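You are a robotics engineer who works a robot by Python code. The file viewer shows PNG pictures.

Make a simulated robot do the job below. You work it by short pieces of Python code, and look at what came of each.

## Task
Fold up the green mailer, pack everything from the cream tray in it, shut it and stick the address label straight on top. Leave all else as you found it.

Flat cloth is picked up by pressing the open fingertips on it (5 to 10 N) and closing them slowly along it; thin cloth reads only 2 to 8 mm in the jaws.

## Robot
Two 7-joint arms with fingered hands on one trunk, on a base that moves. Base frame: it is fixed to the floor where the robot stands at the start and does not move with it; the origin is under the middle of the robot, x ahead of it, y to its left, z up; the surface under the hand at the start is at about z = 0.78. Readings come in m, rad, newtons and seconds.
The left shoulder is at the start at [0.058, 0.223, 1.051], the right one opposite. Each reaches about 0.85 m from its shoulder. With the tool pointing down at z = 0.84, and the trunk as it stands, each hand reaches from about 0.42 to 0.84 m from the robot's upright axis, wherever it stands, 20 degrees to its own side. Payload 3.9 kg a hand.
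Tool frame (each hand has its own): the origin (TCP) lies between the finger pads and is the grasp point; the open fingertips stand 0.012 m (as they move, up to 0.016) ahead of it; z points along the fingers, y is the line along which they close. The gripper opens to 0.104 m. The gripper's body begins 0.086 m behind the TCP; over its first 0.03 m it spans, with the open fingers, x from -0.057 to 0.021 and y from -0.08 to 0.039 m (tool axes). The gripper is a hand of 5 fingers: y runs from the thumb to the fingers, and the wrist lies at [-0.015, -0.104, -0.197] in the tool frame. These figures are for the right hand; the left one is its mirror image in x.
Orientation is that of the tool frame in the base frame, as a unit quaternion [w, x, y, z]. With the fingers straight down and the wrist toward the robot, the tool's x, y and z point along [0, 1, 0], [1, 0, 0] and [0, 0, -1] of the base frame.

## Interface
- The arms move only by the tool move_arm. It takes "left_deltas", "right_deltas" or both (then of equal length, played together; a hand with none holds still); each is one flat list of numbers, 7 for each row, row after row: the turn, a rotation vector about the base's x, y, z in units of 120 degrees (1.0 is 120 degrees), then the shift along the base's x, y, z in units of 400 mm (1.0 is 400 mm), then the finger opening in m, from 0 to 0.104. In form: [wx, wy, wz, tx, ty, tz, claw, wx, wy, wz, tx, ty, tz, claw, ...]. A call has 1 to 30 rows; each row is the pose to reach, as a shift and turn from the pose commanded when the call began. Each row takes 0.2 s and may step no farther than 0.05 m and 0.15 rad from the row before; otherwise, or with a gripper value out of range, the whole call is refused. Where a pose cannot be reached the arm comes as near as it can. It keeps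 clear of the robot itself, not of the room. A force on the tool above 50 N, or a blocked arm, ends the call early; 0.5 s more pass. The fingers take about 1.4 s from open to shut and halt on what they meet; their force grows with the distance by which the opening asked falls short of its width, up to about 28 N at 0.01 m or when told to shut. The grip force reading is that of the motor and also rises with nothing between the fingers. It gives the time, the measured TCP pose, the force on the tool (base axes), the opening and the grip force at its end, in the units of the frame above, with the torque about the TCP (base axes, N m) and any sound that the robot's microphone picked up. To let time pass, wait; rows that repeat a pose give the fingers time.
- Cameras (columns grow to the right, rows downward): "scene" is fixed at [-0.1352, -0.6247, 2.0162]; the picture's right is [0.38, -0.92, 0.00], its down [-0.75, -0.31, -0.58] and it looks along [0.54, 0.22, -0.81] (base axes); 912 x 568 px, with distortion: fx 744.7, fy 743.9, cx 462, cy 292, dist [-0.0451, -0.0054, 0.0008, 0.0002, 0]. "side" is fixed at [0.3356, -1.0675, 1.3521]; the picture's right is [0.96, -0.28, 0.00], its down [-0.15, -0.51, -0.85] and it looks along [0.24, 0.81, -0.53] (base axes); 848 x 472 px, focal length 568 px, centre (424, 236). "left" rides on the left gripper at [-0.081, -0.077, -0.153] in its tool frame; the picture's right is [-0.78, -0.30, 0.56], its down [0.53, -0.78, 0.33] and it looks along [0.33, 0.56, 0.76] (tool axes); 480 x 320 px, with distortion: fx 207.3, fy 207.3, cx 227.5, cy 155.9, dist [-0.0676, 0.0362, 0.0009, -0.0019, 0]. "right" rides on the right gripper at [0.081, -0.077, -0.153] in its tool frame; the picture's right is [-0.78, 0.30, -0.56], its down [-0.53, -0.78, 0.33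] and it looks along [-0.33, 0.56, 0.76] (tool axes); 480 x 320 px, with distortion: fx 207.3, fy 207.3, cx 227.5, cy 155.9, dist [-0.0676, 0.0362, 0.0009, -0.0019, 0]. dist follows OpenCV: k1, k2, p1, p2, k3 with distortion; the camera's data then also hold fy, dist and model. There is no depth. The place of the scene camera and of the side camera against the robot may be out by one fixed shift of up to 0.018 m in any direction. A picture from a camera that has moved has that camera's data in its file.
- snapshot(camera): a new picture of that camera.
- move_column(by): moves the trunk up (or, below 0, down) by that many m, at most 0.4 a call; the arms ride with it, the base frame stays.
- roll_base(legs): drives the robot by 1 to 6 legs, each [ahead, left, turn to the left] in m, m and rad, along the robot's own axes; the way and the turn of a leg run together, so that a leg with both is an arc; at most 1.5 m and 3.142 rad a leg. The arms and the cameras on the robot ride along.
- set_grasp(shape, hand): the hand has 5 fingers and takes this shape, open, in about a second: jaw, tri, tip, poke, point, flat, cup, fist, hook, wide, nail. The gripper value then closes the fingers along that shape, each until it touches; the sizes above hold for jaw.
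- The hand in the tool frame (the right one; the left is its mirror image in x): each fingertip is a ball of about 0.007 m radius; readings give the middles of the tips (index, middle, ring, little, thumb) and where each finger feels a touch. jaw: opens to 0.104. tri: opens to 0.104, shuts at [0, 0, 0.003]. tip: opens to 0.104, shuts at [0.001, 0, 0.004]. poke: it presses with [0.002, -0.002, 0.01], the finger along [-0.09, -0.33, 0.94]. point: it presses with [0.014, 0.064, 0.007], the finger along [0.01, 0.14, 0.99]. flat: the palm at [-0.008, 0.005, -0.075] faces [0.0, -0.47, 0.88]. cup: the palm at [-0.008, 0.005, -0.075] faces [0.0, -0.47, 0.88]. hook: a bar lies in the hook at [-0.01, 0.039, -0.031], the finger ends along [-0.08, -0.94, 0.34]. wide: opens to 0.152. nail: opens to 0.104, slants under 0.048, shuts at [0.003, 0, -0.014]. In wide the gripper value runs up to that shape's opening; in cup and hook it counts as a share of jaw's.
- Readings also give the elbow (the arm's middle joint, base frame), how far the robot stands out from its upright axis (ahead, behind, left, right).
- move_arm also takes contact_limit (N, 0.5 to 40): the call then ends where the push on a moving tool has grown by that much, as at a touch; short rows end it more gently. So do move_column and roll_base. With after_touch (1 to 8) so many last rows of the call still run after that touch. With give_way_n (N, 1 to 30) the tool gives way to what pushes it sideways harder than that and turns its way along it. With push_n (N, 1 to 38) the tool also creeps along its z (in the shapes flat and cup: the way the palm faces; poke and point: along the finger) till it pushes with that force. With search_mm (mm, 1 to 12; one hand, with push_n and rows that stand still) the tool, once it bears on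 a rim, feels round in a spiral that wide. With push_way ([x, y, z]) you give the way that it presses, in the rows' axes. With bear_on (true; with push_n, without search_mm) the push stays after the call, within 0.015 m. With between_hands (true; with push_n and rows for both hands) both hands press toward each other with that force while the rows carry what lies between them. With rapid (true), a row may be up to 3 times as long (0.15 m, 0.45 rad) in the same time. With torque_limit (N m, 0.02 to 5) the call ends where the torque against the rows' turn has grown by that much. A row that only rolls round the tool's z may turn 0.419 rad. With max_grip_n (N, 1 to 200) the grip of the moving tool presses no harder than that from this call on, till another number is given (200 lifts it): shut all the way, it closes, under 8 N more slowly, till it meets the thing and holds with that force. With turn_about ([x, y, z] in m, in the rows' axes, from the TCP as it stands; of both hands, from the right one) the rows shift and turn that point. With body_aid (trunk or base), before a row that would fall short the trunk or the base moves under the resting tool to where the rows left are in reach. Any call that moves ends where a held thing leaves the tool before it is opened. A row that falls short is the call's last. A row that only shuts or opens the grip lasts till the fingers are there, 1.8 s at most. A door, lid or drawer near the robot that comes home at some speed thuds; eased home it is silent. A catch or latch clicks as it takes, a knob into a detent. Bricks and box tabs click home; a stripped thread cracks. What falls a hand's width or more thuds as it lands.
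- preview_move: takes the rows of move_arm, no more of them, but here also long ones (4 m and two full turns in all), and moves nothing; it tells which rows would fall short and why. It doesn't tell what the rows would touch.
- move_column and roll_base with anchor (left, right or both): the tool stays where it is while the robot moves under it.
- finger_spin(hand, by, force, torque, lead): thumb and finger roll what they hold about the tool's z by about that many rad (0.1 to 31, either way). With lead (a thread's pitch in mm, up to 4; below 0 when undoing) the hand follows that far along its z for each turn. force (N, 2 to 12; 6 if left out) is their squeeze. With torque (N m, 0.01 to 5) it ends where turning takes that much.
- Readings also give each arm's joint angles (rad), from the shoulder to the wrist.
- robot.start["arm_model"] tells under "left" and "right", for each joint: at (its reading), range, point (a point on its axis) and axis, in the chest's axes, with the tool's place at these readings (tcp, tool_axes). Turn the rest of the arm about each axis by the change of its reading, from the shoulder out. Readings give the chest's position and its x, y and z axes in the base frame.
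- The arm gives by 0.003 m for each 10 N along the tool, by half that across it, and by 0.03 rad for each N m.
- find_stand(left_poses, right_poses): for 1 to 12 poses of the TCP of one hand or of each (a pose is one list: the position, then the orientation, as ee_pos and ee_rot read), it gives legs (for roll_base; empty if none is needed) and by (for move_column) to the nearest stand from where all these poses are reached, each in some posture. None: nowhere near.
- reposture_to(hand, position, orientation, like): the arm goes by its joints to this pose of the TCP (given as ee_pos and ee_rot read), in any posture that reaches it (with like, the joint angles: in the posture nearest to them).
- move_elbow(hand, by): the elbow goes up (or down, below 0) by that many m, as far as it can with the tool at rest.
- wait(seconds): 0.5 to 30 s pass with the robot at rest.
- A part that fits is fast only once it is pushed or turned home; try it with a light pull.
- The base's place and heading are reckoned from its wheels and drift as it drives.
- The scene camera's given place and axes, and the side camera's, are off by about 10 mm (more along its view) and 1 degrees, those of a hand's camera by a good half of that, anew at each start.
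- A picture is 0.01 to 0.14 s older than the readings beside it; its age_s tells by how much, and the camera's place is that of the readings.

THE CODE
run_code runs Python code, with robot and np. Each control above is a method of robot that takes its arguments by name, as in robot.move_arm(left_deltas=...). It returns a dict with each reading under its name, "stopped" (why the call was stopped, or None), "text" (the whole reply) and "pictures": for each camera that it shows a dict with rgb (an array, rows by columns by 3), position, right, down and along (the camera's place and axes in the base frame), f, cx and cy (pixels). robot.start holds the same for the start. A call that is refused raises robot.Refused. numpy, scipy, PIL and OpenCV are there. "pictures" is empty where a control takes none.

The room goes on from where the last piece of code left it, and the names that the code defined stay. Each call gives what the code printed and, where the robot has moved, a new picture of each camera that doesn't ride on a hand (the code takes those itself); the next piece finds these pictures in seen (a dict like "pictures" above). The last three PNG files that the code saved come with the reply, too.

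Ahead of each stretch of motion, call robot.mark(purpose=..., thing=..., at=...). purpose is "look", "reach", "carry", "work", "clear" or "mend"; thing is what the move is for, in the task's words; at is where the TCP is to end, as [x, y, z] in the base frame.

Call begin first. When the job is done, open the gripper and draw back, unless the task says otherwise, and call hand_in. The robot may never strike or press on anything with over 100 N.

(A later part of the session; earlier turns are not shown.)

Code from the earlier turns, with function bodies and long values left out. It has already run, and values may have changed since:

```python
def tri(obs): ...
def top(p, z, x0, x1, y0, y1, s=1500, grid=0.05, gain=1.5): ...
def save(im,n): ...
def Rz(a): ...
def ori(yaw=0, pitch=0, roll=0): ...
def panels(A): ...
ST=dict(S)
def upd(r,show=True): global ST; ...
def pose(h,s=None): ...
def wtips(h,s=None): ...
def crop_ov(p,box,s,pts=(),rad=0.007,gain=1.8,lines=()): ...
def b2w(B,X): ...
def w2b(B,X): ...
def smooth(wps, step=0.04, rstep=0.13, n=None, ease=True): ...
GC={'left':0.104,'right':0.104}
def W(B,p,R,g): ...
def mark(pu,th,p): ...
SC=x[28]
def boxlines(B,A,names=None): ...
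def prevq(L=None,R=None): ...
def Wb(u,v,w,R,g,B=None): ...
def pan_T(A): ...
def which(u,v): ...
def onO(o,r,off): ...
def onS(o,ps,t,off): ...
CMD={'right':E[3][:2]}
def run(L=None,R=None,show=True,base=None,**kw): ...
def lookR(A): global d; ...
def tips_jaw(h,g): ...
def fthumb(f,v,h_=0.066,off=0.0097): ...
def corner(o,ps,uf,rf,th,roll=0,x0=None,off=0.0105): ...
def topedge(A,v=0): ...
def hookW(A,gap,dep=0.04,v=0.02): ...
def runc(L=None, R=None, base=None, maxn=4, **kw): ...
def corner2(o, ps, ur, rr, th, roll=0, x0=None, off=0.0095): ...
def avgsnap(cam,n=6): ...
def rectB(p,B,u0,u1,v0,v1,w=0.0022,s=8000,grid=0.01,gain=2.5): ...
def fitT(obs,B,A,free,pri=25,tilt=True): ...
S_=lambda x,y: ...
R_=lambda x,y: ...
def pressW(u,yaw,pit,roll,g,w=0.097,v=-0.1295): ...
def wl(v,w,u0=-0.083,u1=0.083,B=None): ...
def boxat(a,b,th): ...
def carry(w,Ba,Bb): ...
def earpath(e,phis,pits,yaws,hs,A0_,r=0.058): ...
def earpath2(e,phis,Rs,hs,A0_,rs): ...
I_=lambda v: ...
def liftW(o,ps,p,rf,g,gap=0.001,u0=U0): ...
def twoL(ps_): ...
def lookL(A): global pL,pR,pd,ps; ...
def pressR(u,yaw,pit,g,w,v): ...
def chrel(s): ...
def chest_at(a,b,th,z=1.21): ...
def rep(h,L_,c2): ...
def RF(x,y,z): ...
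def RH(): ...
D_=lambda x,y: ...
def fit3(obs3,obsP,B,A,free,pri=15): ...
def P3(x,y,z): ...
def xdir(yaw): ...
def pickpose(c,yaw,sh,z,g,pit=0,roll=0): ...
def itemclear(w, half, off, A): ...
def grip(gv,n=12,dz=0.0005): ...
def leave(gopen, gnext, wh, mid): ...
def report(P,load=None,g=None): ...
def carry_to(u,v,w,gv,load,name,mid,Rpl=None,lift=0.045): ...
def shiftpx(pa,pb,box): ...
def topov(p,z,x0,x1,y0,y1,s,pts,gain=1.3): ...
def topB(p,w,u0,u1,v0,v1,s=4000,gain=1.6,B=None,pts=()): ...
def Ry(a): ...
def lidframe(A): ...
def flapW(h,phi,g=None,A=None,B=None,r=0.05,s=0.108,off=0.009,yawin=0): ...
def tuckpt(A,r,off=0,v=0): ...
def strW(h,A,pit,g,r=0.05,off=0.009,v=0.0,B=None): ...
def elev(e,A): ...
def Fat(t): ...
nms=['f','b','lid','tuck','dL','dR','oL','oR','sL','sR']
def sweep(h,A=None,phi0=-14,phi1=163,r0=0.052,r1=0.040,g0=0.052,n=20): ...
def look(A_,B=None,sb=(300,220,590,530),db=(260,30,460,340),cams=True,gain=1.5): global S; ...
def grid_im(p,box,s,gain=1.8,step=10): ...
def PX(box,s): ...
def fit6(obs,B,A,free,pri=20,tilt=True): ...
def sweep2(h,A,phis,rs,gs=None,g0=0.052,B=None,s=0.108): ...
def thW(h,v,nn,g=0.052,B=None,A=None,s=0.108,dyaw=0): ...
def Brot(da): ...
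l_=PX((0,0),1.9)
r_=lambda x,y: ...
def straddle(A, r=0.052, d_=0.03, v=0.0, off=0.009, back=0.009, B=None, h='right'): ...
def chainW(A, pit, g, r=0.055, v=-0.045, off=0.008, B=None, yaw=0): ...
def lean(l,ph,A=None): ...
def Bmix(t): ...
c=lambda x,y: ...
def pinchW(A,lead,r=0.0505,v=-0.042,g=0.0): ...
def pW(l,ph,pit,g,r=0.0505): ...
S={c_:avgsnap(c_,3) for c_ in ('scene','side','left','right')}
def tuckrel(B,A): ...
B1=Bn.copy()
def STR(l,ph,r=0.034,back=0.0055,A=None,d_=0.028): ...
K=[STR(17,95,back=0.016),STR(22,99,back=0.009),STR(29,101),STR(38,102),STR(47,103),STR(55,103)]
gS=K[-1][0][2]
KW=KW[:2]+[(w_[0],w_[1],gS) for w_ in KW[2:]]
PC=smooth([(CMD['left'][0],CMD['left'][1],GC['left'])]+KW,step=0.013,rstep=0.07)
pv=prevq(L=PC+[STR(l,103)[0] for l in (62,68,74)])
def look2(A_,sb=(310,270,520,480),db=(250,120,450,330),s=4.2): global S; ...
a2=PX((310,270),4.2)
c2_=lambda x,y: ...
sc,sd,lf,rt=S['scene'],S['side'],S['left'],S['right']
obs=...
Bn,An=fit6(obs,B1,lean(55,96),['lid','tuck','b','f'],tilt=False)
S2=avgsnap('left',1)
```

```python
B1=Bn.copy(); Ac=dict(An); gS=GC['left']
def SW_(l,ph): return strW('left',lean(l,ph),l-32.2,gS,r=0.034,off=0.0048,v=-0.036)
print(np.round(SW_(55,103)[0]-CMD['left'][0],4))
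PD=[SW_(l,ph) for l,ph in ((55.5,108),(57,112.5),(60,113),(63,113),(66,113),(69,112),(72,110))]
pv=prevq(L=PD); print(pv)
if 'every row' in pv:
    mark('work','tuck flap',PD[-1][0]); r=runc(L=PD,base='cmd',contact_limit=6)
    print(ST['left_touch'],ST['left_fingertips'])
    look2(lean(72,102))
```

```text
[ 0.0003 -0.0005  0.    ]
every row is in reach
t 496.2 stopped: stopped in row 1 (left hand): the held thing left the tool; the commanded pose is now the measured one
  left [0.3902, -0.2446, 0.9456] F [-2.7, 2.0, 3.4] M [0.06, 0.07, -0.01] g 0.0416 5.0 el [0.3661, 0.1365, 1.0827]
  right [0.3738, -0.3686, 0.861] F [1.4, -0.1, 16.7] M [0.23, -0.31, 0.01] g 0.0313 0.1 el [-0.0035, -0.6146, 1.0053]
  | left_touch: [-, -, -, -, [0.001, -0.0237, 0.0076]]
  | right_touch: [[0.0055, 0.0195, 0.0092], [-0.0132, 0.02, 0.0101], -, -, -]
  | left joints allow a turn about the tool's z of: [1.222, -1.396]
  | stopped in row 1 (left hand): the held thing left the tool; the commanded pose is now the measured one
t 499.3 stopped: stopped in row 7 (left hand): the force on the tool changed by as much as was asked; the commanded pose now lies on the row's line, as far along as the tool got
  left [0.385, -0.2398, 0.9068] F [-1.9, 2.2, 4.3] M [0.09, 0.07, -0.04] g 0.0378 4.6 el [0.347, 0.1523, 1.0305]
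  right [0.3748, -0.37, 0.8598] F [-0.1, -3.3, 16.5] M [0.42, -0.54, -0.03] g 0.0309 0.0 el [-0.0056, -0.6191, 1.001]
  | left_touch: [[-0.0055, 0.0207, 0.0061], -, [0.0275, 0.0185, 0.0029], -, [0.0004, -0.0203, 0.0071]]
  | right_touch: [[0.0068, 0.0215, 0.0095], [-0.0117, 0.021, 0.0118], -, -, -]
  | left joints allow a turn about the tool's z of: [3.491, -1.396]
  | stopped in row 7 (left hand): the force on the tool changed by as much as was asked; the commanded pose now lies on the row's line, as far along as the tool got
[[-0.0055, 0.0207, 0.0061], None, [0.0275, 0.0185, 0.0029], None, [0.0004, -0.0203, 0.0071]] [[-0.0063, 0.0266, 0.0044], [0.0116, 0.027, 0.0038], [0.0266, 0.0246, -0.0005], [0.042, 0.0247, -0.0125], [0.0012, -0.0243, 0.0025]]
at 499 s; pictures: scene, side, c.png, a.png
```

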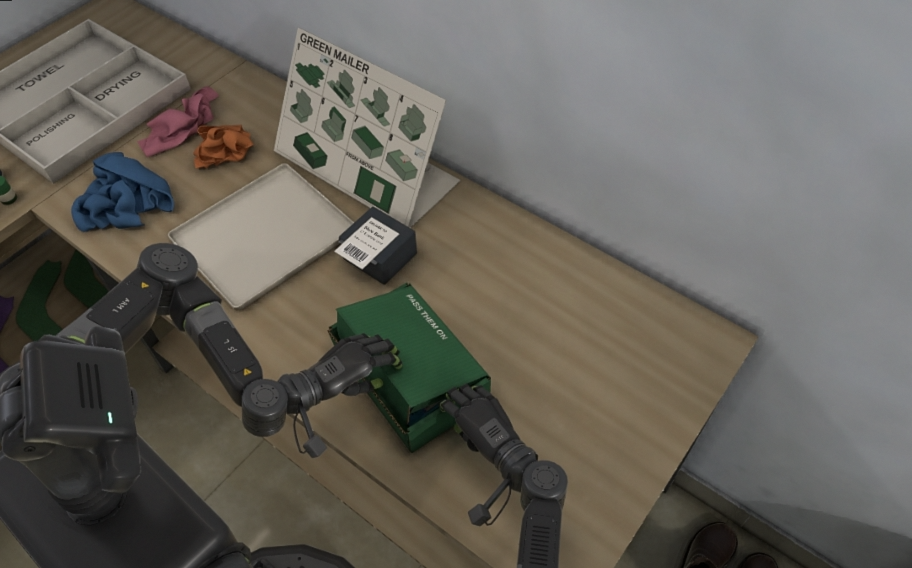

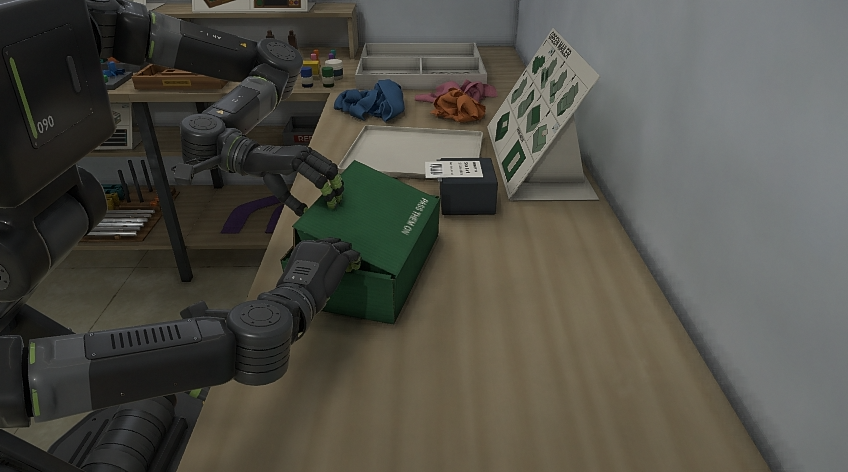

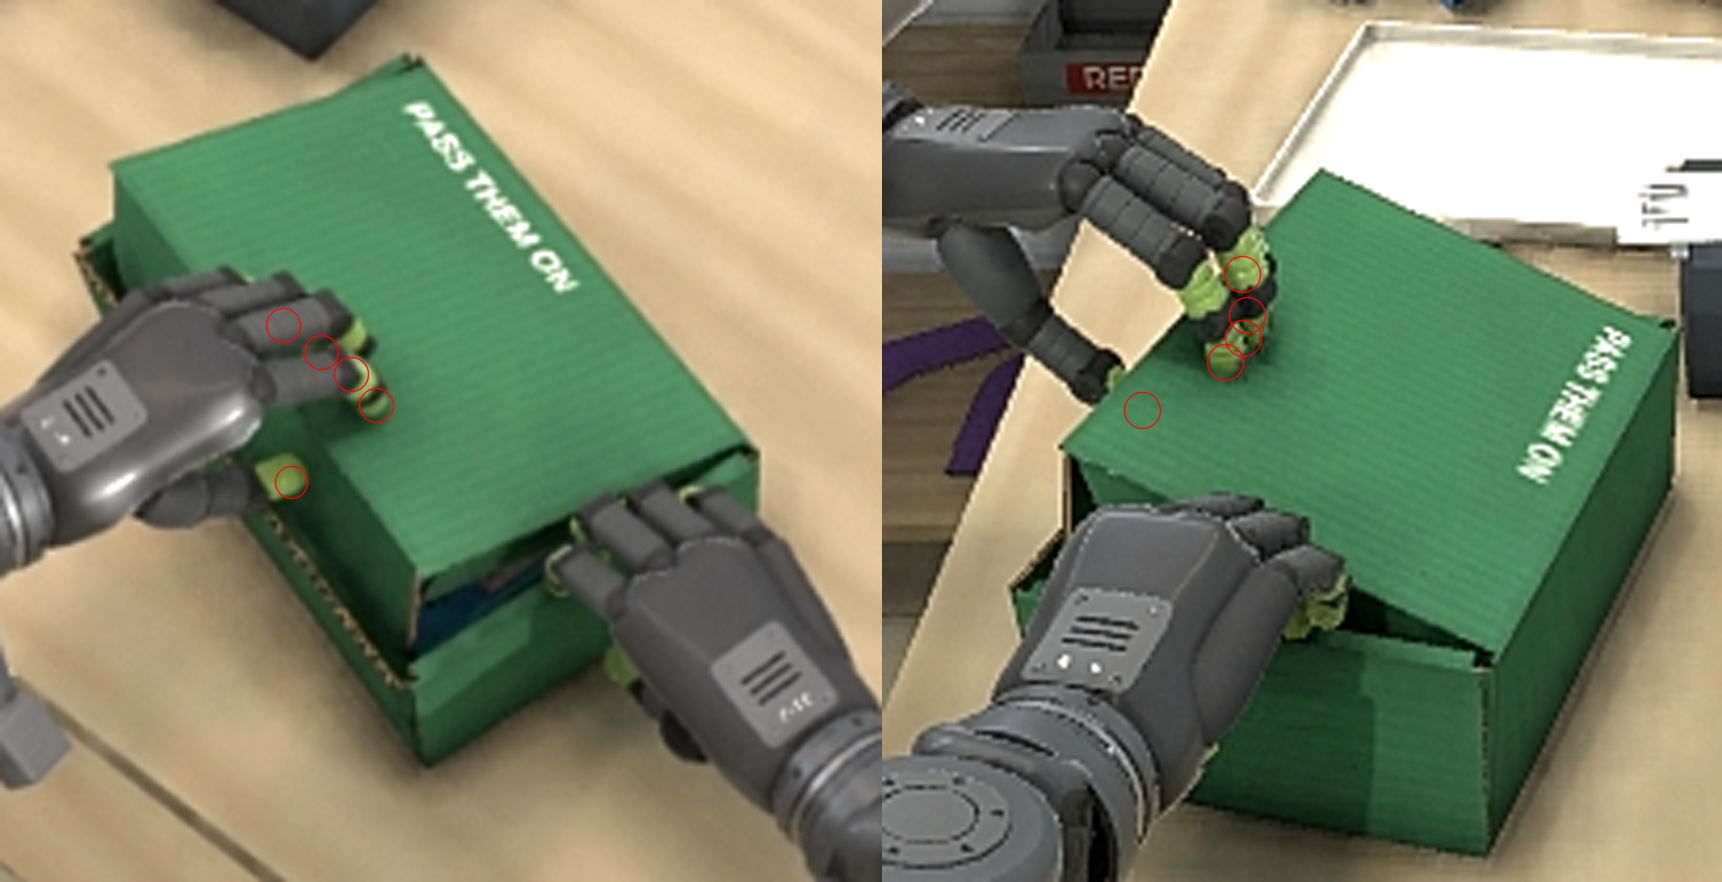

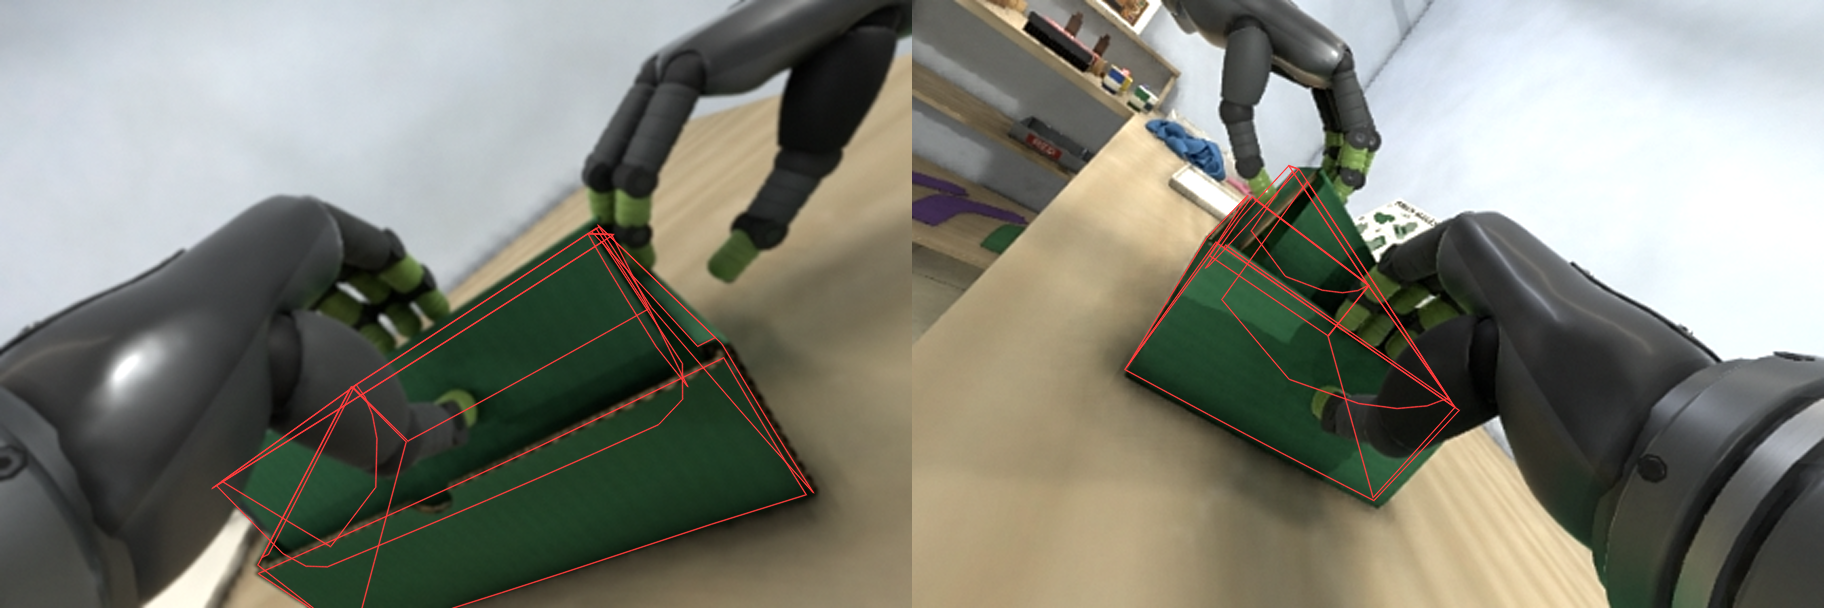

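```python
p,R=pose('left'); T_=w2b(B1,wtips('left')); fm=(T_[0]+T_[1])/2; print(np.round(T_,4))
def fingW(c_,pit,g,h='left',yaw=0,B=None):
    R=ori(yaw,pit,0); t=tips_jaw(h,g); return Wb(*(np.array(c_)-R@((t[0]+t[1])/2)),R,g,B)
Rb=Rz(-B1[2])@R; pit0=np.degrees(np.arctan2(Rb[2,1],Rb[0,1])); print(pit0)
PL=[fingW(fm,pt,g_) for pt,g_ in ((pit0-3,0.044),(pit0-7,0.052),(pit0-11,0.06),(26,0.06))]
pr,Rr=pose('right'); CMD['right']=(pr-[0,0,0.0105],Rr); prb=w2b(B1,pr); Rrb=Rz(-B1[2])@Rr
park=Wb(0.0,-0.215,0.135,ori(90,38,0),0.03)
PR=[(CMD['right'][0],Rr,0.03)]*2+[(pr+[0,0,-0.003],Rr,0.03),Wb(prb[0],prb[1]-0.002,prb[2]+0.004,Rrb,0.03)]+smooth([Wb(prb[0],prb[1]-0.002,prb[2]+0.004,Rrb,0.03),Wb(prb[0],prb[1]-0.025,prb[2]+0.014,Rrb,0.03),park],step=0.028)
CMD['left']=None
mark('clear','mailer side wall',park[0]); r=runc(L=PL,R=PR,base=('right',))
print(ST['left_touch'],np.round(w2b(B1,wtips('left')),4))
look2(lean(71,95,{**Ac,'b':87}))
```

```text
[[-0.039  -0.0416  0.1383]
 [-0.039  -0.0237  0.139 ]
 [-0.0436 -0.0087  0.1408]
 [-0.0512  0.0068  0.1501]
 [-0.0796 -0.0342  0.1076]]
39.26642779471495
t 501.2 stopped: None
  left [0.3804, -0.2376, 0.9124] F [3.0, -4.4, 12.9] M [-0.24, -0.43, -0.12] g 0.0676 0.0 el [0.3546, 0.1438, 1.0461]
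  right [0.3449, -0.423, 0.9115] F [0.0, 6.0, -6.4] M [0.12, -0.08, 0.23] g 0.0292 0.1 el [-0.0434, -0.6395, 1.0369]
  | left_touch: [[-0.0071, 0.0429, 0.0063], [0.0066, 0.0441, 0.0115], -, -, -]
  | right_touch: [-, [-0.0132, 0.0178, 0.011], -, -, -]
  | left joints allow a turn about the tool's z of: [1.571, -1.222]
  | right joints allow a turn about the tool's z of: [0.698, -2.269]
[[-0.0071, 0.0429, 0.0063], [0.0066, 0.0441, 0.0115], None, None, None] [[-0.0238 -0.0427  0.1492]
 [-0.0251 -0.0244  0.1473]
 [-0.0336 -0.0087  0.1475]
 [-0.0371  0.0078  0.1591]
 [-0.1002 -0.0352  0.1106]]
at 502 s; pictures: scene, side, c.png, a.png
```

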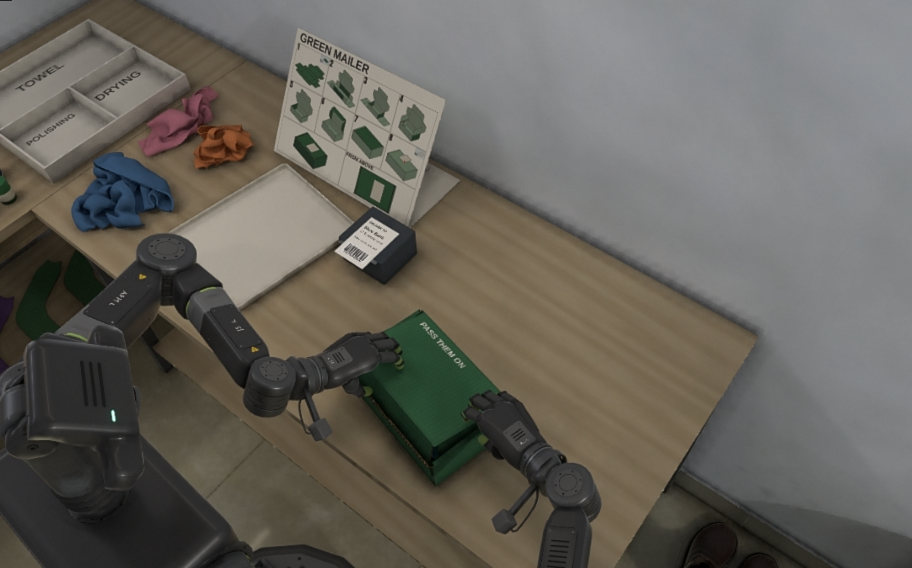

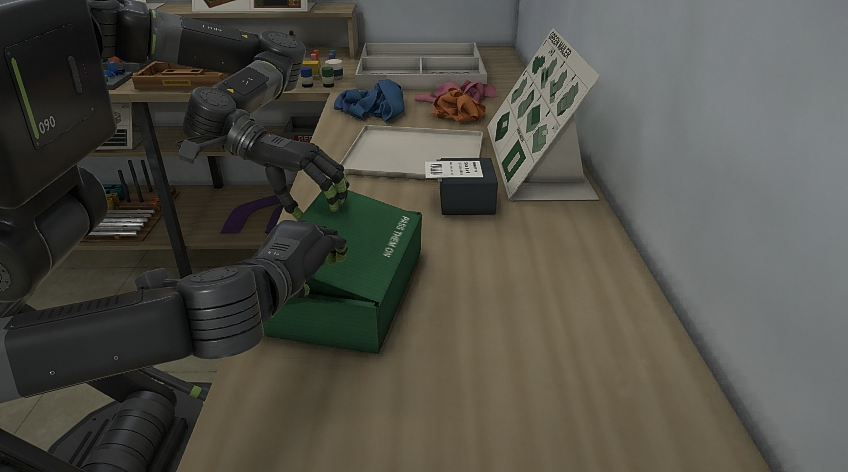

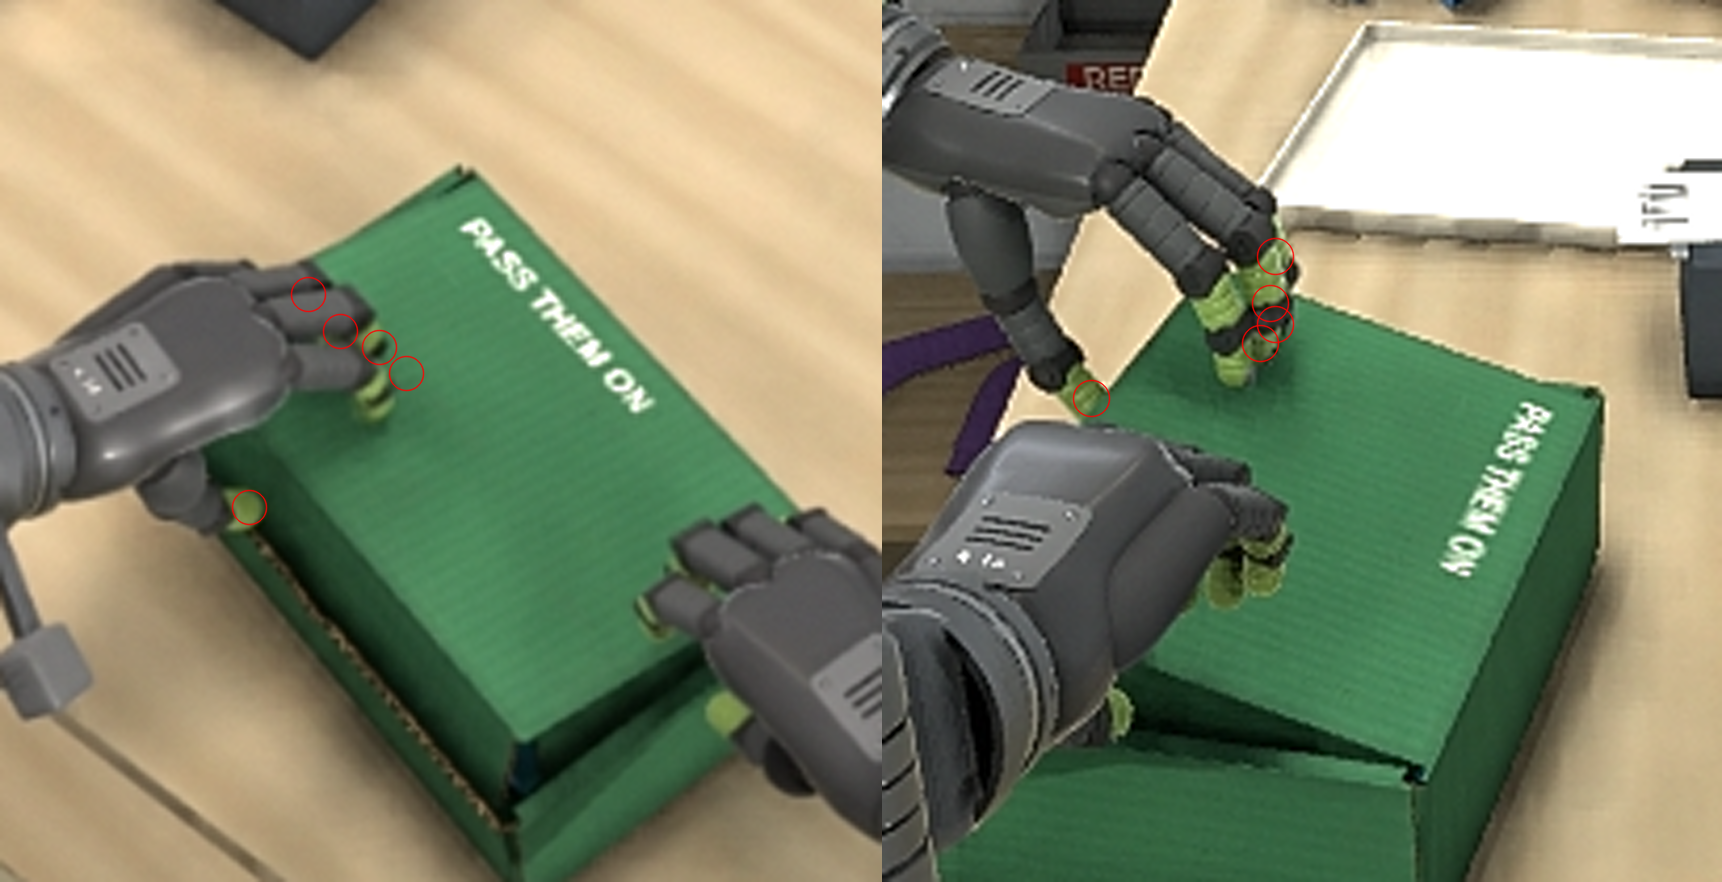

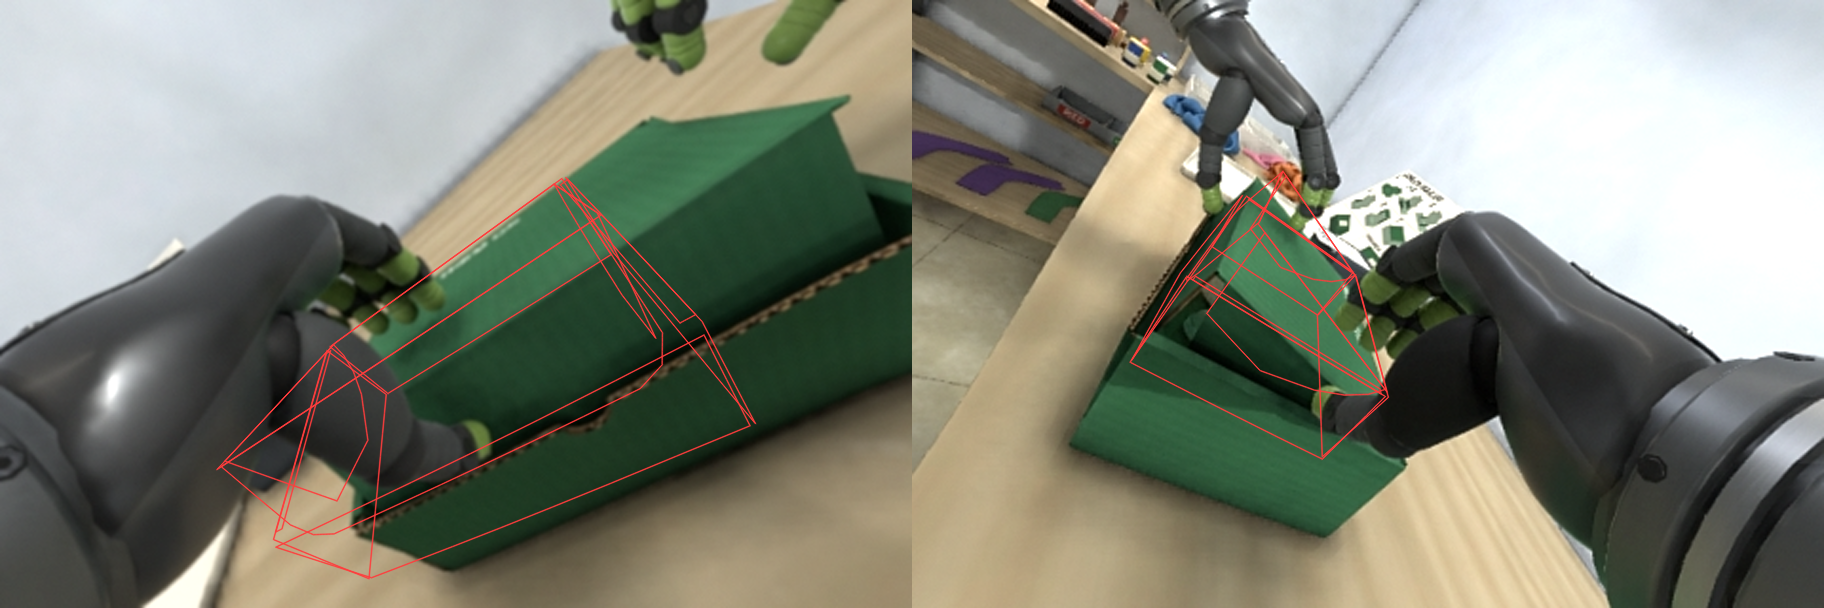

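```python
import inspect
r=upd(robot.wait(seconds=0.5))
look2(None) if False else None
S={c:avgsnap(c,3) for c in ('scene','side','left','right')}
sb=(310,270,520,480); db=(250,120,460,330)
c=crop_ov(S['scene'],sb,4.2,gain=1.8); d=crop_ov(S['side'],db,4.2,gain=1.8)
save(np.hstack([c,d]),'c.png')
a=crop_ov(S['left'],(0,0,480,320),1.9,gain=1.5); b=crop_ov(S['right'],(0,0,480,320),1.9,gain=1.5)
save(np.hstack([a,b]),'a.png')
save(np.clip(S['scene']['rgb']*1.5,0,255).astype(np.uint8),'s.png')
```

```text
t 502.5 stopped: None
  left [0.3803, -0.2362, 0.9054] F [-0.3, 0.2, -0.4] M [0.04, 0.03, 0.03] g 0.06 0.0 el [0.3555, 0.1471, 1.0484]
  right [0.3469, -0.4266, 0.9155] F [-0.3, 0.3, -0.2] M [0.0, -0.01, 0.02] g 0.0292 0.0 el [-0.0396, -0.6374, 1.038]
at 503 s; pictures: scene, side, c.png, a.png, s.png
```

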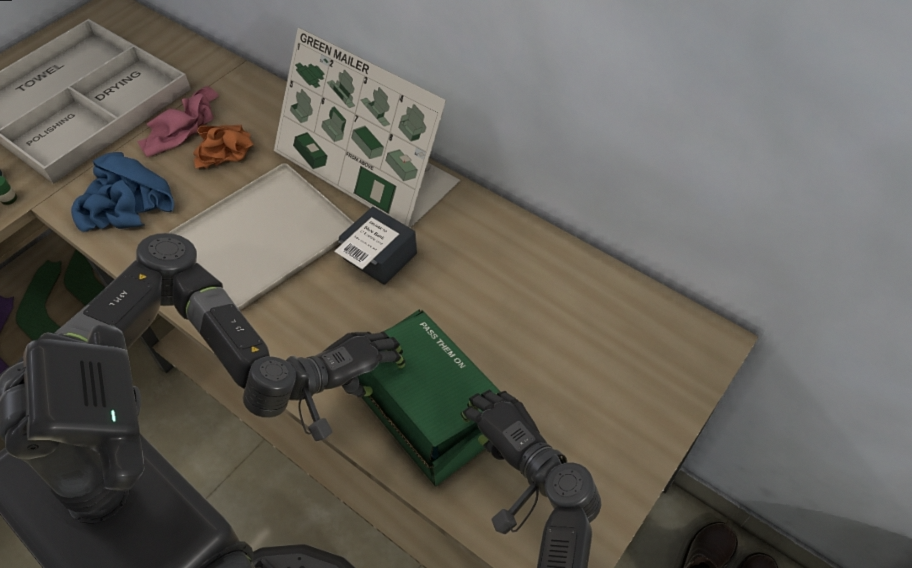

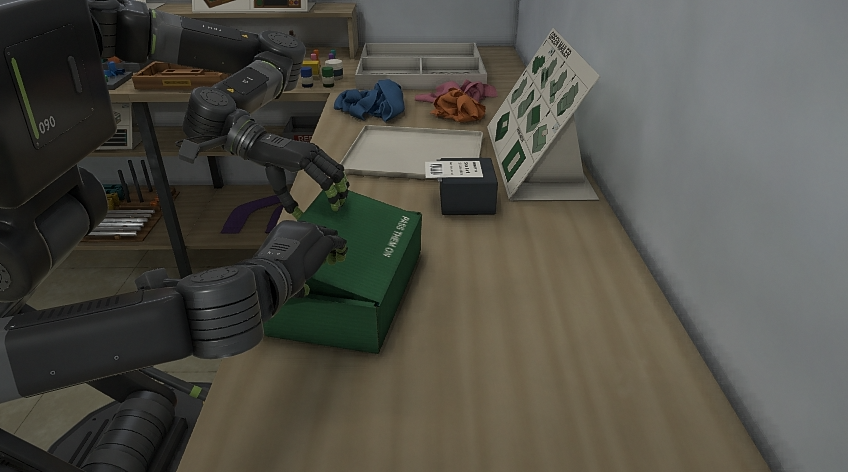

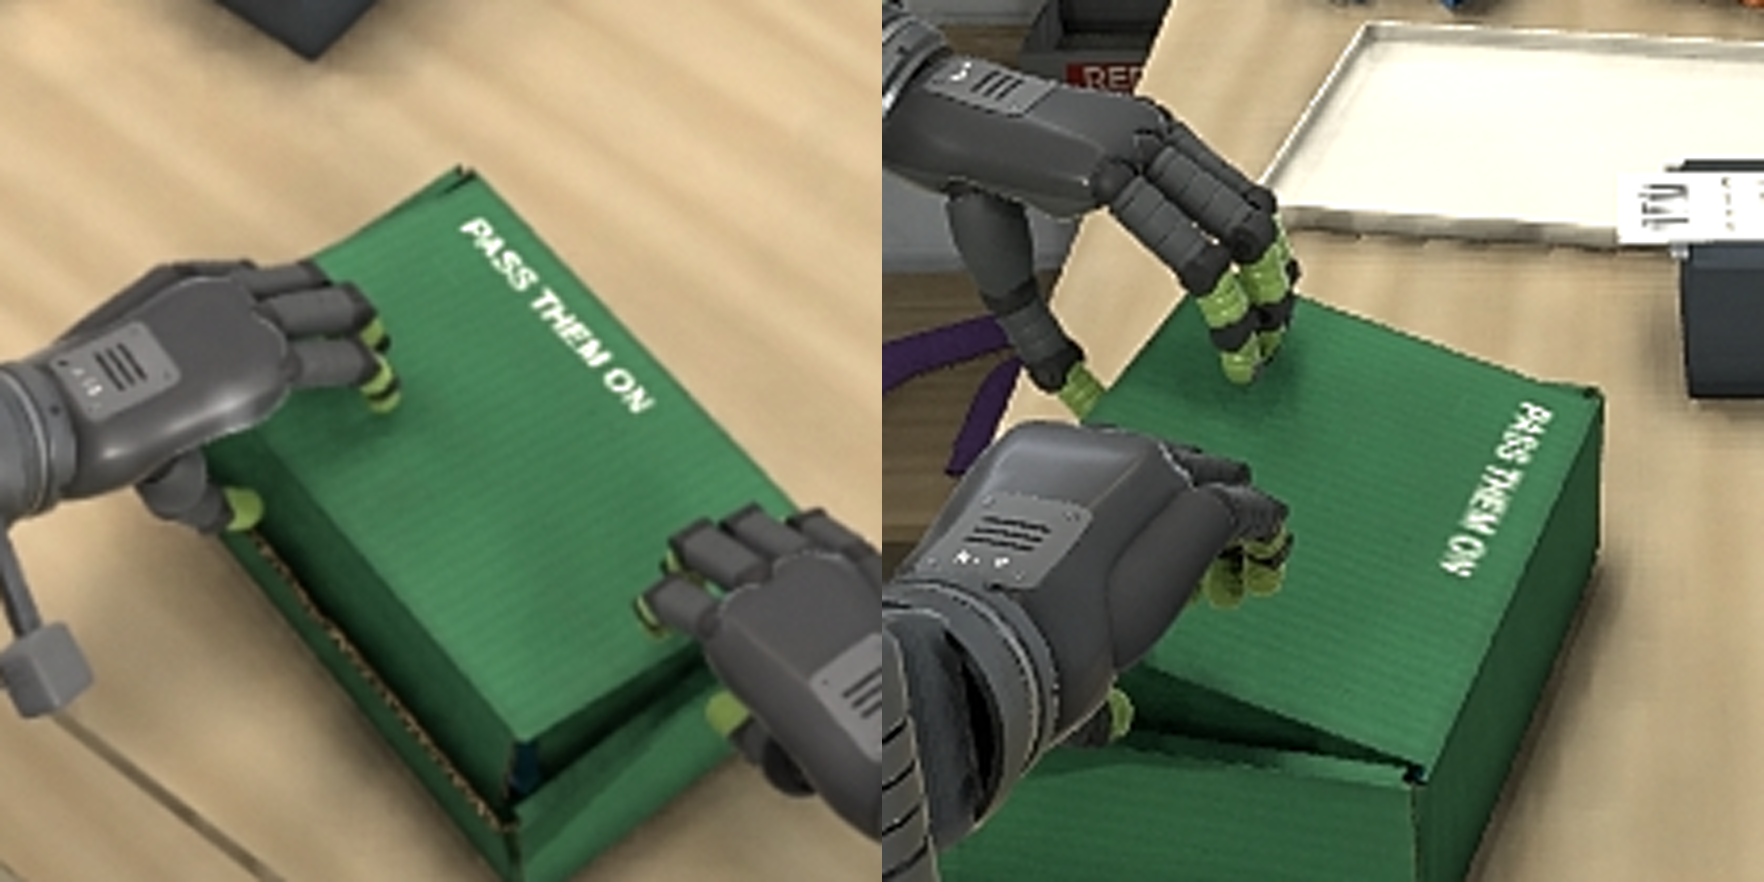

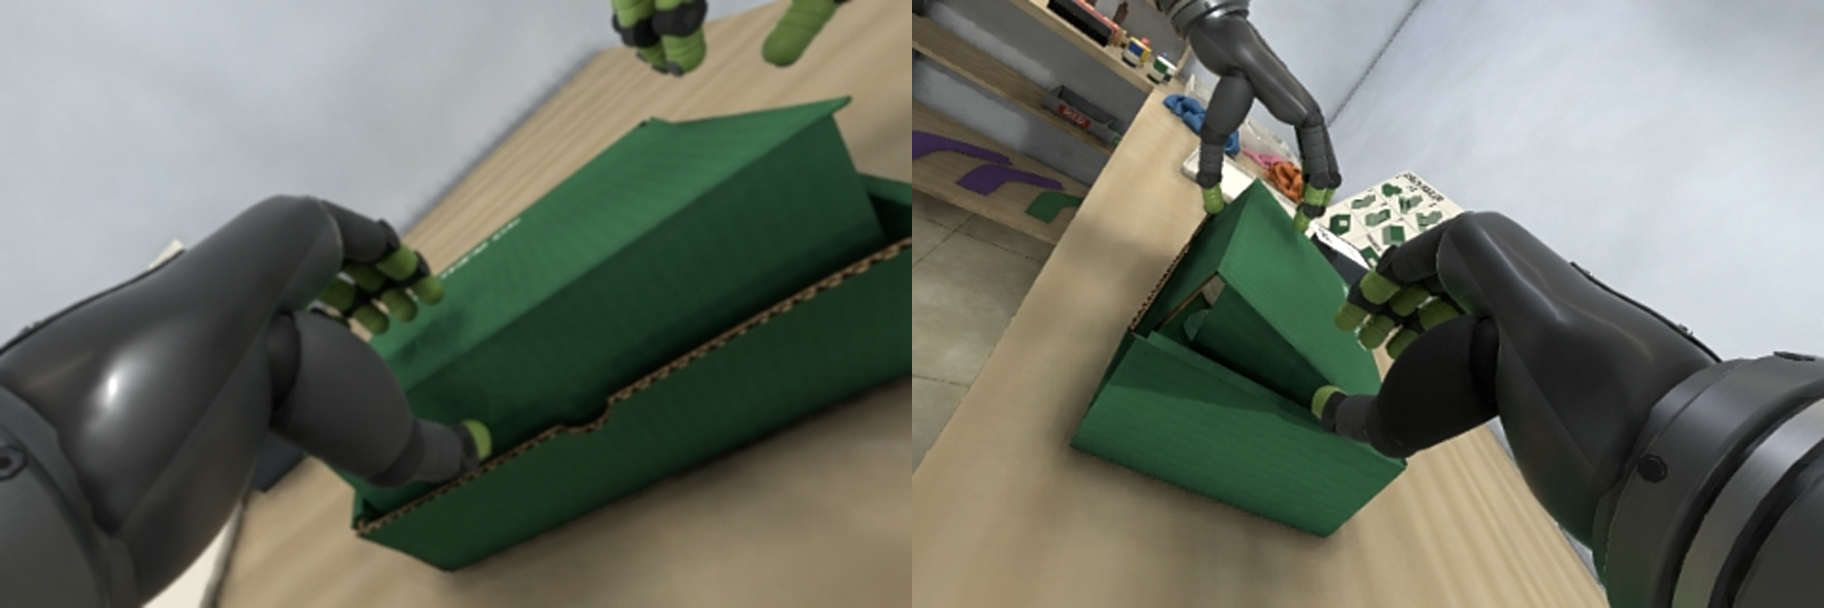

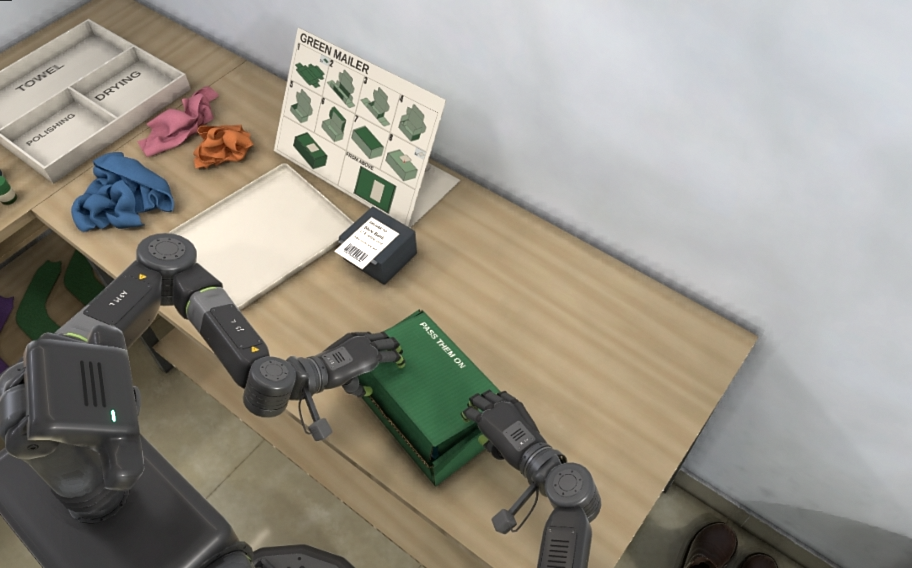

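```python
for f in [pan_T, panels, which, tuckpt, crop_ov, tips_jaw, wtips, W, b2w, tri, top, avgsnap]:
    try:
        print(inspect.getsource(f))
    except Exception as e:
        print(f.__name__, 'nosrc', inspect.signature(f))
print(nms)
P_=panels(lean(75,95))
for k,v in P_.items(): print(k,np.round(v*SC,4).tolist())
```

```text
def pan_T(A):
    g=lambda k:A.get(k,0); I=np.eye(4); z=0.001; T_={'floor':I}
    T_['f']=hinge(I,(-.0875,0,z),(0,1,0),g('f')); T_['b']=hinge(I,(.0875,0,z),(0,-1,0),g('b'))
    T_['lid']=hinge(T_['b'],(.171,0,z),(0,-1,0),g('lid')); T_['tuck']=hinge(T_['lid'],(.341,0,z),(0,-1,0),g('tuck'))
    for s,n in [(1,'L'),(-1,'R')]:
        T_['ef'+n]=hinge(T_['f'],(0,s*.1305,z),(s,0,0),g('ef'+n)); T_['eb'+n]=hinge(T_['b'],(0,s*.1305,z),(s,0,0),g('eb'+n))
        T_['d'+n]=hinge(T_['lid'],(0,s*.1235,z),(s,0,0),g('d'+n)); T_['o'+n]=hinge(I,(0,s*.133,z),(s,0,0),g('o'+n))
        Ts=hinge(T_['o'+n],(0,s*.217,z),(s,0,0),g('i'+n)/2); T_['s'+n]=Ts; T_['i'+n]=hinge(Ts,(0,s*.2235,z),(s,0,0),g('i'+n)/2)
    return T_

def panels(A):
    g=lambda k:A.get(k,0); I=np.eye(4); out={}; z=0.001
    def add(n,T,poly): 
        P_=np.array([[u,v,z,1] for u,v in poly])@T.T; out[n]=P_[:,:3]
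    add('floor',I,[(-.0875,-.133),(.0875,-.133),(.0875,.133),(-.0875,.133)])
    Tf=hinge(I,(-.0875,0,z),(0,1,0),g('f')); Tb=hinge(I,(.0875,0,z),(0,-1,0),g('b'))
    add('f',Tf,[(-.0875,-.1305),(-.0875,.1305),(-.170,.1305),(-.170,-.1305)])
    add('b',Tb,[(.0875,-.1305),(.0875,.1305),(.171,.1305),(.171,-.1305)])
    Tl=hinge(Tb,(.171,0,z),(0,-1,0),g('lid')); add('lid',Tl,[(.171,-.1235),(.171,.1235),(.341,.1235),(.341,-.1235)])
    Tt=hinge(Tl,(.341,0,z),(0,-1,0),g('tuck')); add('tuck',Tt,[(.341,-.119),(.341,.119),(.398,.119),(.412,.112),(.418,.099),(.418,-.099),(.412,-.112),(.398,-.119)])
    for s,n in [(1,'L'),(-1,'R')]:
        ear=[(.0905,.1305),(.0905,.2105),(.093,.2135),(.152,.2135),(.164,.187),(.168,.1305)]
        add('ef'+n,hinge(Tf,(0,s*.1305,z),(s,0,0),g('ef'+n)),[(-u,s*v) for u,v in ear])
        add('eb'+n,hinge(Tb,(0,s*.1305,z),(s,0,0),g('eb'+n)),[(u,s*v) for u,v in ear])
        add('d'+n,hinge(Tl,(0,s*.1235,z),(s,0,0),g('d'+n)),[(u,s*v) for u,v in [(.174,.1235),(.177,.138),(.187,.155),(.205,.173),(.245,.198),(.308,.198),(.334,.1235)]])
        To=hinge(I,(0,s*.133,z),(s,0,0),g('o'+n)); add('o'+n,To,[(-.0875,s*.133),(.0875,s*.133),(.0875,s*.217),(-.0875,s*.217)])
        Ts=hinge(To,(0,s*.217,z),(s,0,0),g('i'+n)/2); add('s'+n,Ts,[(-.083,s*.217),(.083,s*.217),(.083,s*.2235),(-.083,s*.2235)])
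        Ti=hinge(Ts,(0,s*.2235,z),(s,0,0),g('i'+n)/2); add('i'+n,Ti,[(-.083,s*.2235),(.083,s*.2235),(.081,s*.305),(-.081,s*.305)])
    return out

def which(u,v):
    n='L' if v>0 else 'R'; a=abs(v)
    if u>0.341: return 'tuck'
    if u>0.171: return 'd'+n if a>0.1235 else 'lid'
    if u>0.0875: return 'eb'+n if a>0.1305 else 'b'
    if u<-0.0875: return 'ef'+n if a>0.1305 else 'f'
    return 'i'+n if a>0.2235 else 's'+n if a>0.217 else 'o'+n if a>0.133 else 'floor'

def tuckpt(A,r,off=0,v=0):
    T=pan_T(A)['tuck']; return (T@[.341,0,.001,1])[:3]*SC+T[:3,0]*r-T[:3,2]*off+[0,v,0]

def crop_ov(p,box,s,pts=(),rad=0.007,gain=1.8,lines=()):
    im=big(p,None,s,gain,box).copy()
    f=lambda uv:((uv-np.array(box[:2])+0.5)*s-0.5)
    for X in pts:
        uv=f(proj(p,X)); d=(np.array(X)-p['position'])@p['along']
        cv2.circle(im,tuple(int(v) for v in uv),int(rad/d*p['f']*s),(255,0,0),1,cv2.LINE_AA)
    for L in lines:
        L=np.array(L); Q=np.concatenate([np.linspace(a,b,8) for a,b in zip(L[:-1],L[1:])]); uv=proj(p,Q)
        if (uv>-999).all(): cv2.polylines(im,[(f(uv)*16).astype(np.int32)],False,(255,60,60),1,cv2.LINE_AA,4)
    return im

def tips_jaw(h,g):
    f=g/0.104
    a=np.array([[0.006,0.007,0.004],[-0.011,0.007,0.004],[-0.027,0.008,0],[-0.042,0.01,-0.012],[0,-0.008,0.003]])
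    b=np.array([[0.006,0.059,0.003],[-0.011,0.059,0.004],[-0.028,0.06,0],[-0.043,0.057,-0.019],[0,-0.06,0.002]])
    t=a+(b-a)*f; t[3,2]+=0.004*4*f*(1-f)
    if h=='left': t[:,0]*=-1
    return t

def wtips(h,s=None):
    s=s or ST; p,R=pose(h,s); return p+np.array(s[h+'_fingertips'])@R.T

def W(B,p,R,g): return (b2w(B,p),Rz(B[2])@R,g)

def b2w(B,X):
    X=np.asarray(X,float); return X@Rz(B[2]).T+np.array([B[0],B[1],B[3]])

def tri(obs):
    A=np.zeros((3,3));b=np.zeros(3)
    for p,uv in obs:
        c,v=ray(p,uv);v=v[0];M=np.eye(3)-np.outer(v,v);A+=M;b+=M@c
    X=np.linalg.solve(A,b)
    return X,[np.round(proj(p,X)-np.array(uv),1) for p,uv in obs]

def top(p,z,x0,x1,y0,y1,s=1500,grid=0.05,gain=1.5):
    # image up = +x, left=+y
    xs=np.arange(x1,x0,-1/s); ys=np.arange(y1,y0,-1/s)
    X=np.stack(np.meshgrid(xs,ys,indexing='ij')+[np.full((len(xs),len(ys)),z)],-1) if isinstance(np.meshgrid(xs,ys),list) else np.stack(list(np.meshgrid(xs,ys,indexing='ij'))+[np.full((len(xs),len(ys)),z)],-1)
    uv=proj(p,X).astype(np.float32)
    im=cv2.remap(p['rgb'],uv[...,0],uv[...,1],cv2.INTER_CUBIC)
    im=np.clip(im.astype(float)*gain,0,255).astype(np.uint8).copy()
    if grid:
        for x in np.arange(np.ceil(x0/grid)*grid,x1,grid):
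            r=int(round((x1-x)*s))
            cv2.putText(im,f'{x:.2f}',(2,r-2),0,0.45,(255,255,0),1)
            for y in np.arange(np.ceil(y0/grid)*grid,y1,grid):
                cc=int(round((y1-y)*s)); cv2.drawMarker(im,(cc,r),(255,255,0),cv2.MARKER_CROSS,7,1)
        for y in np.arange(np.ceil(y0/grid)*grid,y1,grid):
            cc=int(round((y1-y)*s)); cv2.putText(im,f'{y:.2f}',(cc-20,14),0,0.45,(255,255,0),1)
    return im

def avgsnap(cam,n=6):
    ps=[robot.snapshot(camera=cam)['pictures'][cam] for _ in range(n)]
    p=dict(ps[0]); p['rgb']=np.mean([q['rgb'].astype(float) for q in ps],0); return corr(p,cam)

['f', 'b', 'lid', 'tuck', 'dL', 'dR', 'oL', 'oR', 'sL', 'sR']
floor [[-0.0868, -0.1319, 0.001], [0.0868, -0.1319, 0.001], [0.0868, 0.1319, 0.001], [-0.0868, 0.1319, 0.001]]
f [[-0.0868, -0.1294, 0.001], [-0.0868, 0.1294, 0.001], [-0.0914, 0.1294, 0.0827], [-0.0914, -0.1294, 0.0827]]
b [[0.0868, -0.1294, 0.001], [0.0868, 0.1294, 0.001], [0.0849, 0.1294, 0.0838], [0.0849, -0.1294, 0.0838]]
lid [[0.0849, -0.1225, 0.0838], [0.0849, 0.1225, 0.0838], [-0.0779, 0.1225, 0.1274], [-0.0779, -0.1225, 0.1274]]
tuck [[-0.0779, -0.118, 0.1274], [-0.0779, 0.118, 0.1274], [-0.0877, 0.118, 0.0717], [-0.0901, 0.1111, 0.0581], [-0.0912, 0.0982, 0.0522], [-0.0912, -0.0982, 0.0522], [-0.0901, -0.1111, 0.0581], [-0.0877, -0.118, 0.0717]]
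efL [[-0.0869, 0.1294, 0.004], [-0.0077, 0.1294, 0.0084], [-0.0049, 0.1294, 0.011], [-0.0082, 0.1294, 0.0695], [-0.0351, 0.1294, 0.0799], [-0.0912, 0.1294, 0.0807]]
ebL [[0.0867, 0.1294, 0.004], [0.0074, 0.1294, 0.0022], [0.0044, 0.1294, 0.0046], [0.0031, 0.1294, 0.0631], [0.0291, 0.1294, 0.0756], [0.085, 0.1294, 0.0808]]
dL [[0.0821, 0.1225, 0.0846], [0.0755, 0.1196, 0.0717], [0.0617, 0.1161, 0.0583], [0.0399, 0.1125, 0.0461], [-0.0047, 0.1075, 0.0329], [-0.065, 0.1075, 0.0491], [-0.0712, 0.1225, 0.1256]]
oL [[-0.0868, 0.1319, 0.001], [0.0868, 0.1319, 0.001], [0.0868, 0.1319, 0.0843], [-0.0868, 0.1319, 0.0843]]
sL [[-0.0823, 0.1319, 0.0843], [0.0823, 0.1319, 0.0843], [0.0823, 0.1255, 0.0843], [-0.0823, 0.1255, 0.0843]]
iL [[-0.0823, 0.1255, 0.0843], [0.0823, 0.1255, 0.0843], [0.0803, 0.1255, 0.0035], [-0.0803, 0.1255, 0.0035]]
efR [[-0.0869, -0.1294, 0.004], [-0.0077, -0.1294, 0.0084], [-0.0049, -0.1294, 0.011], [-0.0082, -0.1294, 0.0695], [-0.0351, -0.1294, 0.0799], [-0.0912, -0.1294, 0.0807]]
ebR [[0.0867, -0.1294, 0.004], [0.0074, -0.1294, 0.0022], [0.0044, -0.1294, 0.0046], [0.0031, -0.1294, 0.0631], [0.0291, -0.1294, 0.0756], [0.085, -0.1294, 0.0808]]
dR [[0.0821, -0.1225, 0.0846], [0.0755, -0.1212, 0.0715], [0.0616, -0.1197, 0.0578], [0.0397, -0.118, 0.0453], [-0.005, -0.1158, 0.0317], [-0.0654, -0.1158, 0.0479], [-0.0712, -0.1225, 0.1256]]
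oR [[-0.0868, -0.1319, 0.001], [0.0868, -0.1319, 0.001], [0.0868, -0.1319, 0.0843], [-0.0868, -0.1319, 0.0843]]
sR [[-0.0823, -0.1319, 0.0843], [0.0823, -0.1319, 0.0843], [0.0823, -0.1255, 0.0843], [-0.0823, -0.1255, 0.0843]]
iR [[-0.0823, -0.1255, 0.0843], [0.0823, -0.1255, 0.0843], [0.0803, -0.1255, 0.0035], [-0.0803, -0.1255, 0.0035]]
at 503 s; pictures: none, as the robot has not moved
```

```python
sc_=PX((310,270),4.2); sd_=lambda x,y:PX((250,120),4.2)(x-882,y); lf=PX((0,0),1.9); rt=lambda x,y:PX((0,0),1.9)(x-912,y)
obs=[(S['scene'],(.341,-.1235),sc_(513,740)),(S['scene'],(.0875,.217),sc_(462,166)),(S['scene'],(-.170,-.1305),sc_(510,826)),
(S['side'],(.0875,-.217),sd_(1415,783)),(S['side'],(.0875,.217),sd_(1597,386)),(S['side'],(.0875,-.133),np.array([379,351])),(S['side'],(.0875,.133),sd_(1601,553)),
(S['left'],(.341,-.1235),lf(851,97)),(S['left'],(-.0875,.133),lf(450,571)),(S['left'],(-.170,.1305),lf(358,527)),
(S['right'],(.341,-.1235),rt(1219,272)),(S['right'],(.341,.1235),rt(1257,180)),(S['right'],(-.0875,-.133),rt(1071,443)),(S['right'],(.0875,-.133),rt(1326,537)),(S['right'],(-.170,-.1305),rt(1131,328))]
B0_=B1.copy(); B0_[:2]=b2w(B1,[0,-0.06,0])[:2]
Bn,An=fit6(obs,B0_,lean(75,95),['f','b','lid'],tilt=False)
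Bn2,An2=fit6(obs[:7],B0_,lean(75,95),['f','b','lid'],tilt=False)
print(w2b(B1,[*Bn[:2],Bn[3]]))
B1=Bn.copy(); Ac=An
L_=boxlines(B1,Ac,nms)
c=crop_ov(S['scene'],(340,290,530,500),4.2,gain=1.8,lines=L_); d=crop_ov(S['side'],(250,150,460,360),4.2,gain=1.8,lines=L_)
save(np.hstack([c,d]),'c.png')
a=crop_ov(S['left'],(0,0,480,320),1.9,gain=1.5,lines=L_); b=crop_ov(S['right'],(0,0,480,320),1.9,gain=1.5,lines=L_)
save(np.hstack([a,b]),'a.png')
for h in('left','right'): print(h,np.round(w2b(B1,wtips(h)),4).tolist())
```

```text
B [  0.4162  -0.2977 -27.9404   0.7819] T [0.169 0.428] -13.5 tilt [ 0. -0.] dz 0.0 {'f': 87.3, 'b': 90.8, 'lid': 73.2} res [2.1 0.5 0.7 0.5 0.9 1.5 1.6 0.7 0.8 0.4 1.8 1.3 2.  1.7 1.6]
B [  0.417   -0.2963 -28.1117   0.7819] T [0.17  0.429] -13.7 tilt [ 0. -0.] dz 0.0 {'f': 88.4, 'b': 92.7, 'lid': 70.0} res [0.  0.5 0.8 0.2 0.6 0.8 1.1]
[-0.00607125 -0.06934607  0.        ]
left [[-0.026, 0.0296, 0.1351], [-0.0252, 0.0465, 0.1354], [-0.0253, 0.0631, 0.1397], [-0.0278, 0.0797, 0.1514], [-0.0937, 0.0394, 0.1045]]
right [[-0.0058, -0.1265, 0.1445], [0.0105, -0.1262, 0.1432], [0.0268, -0.1298, 0.1462], [0.0428, -0.1363, 0.1576], [-0.0016, -0.1628, 0.1171]]
at 503 s; pictures: c.png, a.png
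```

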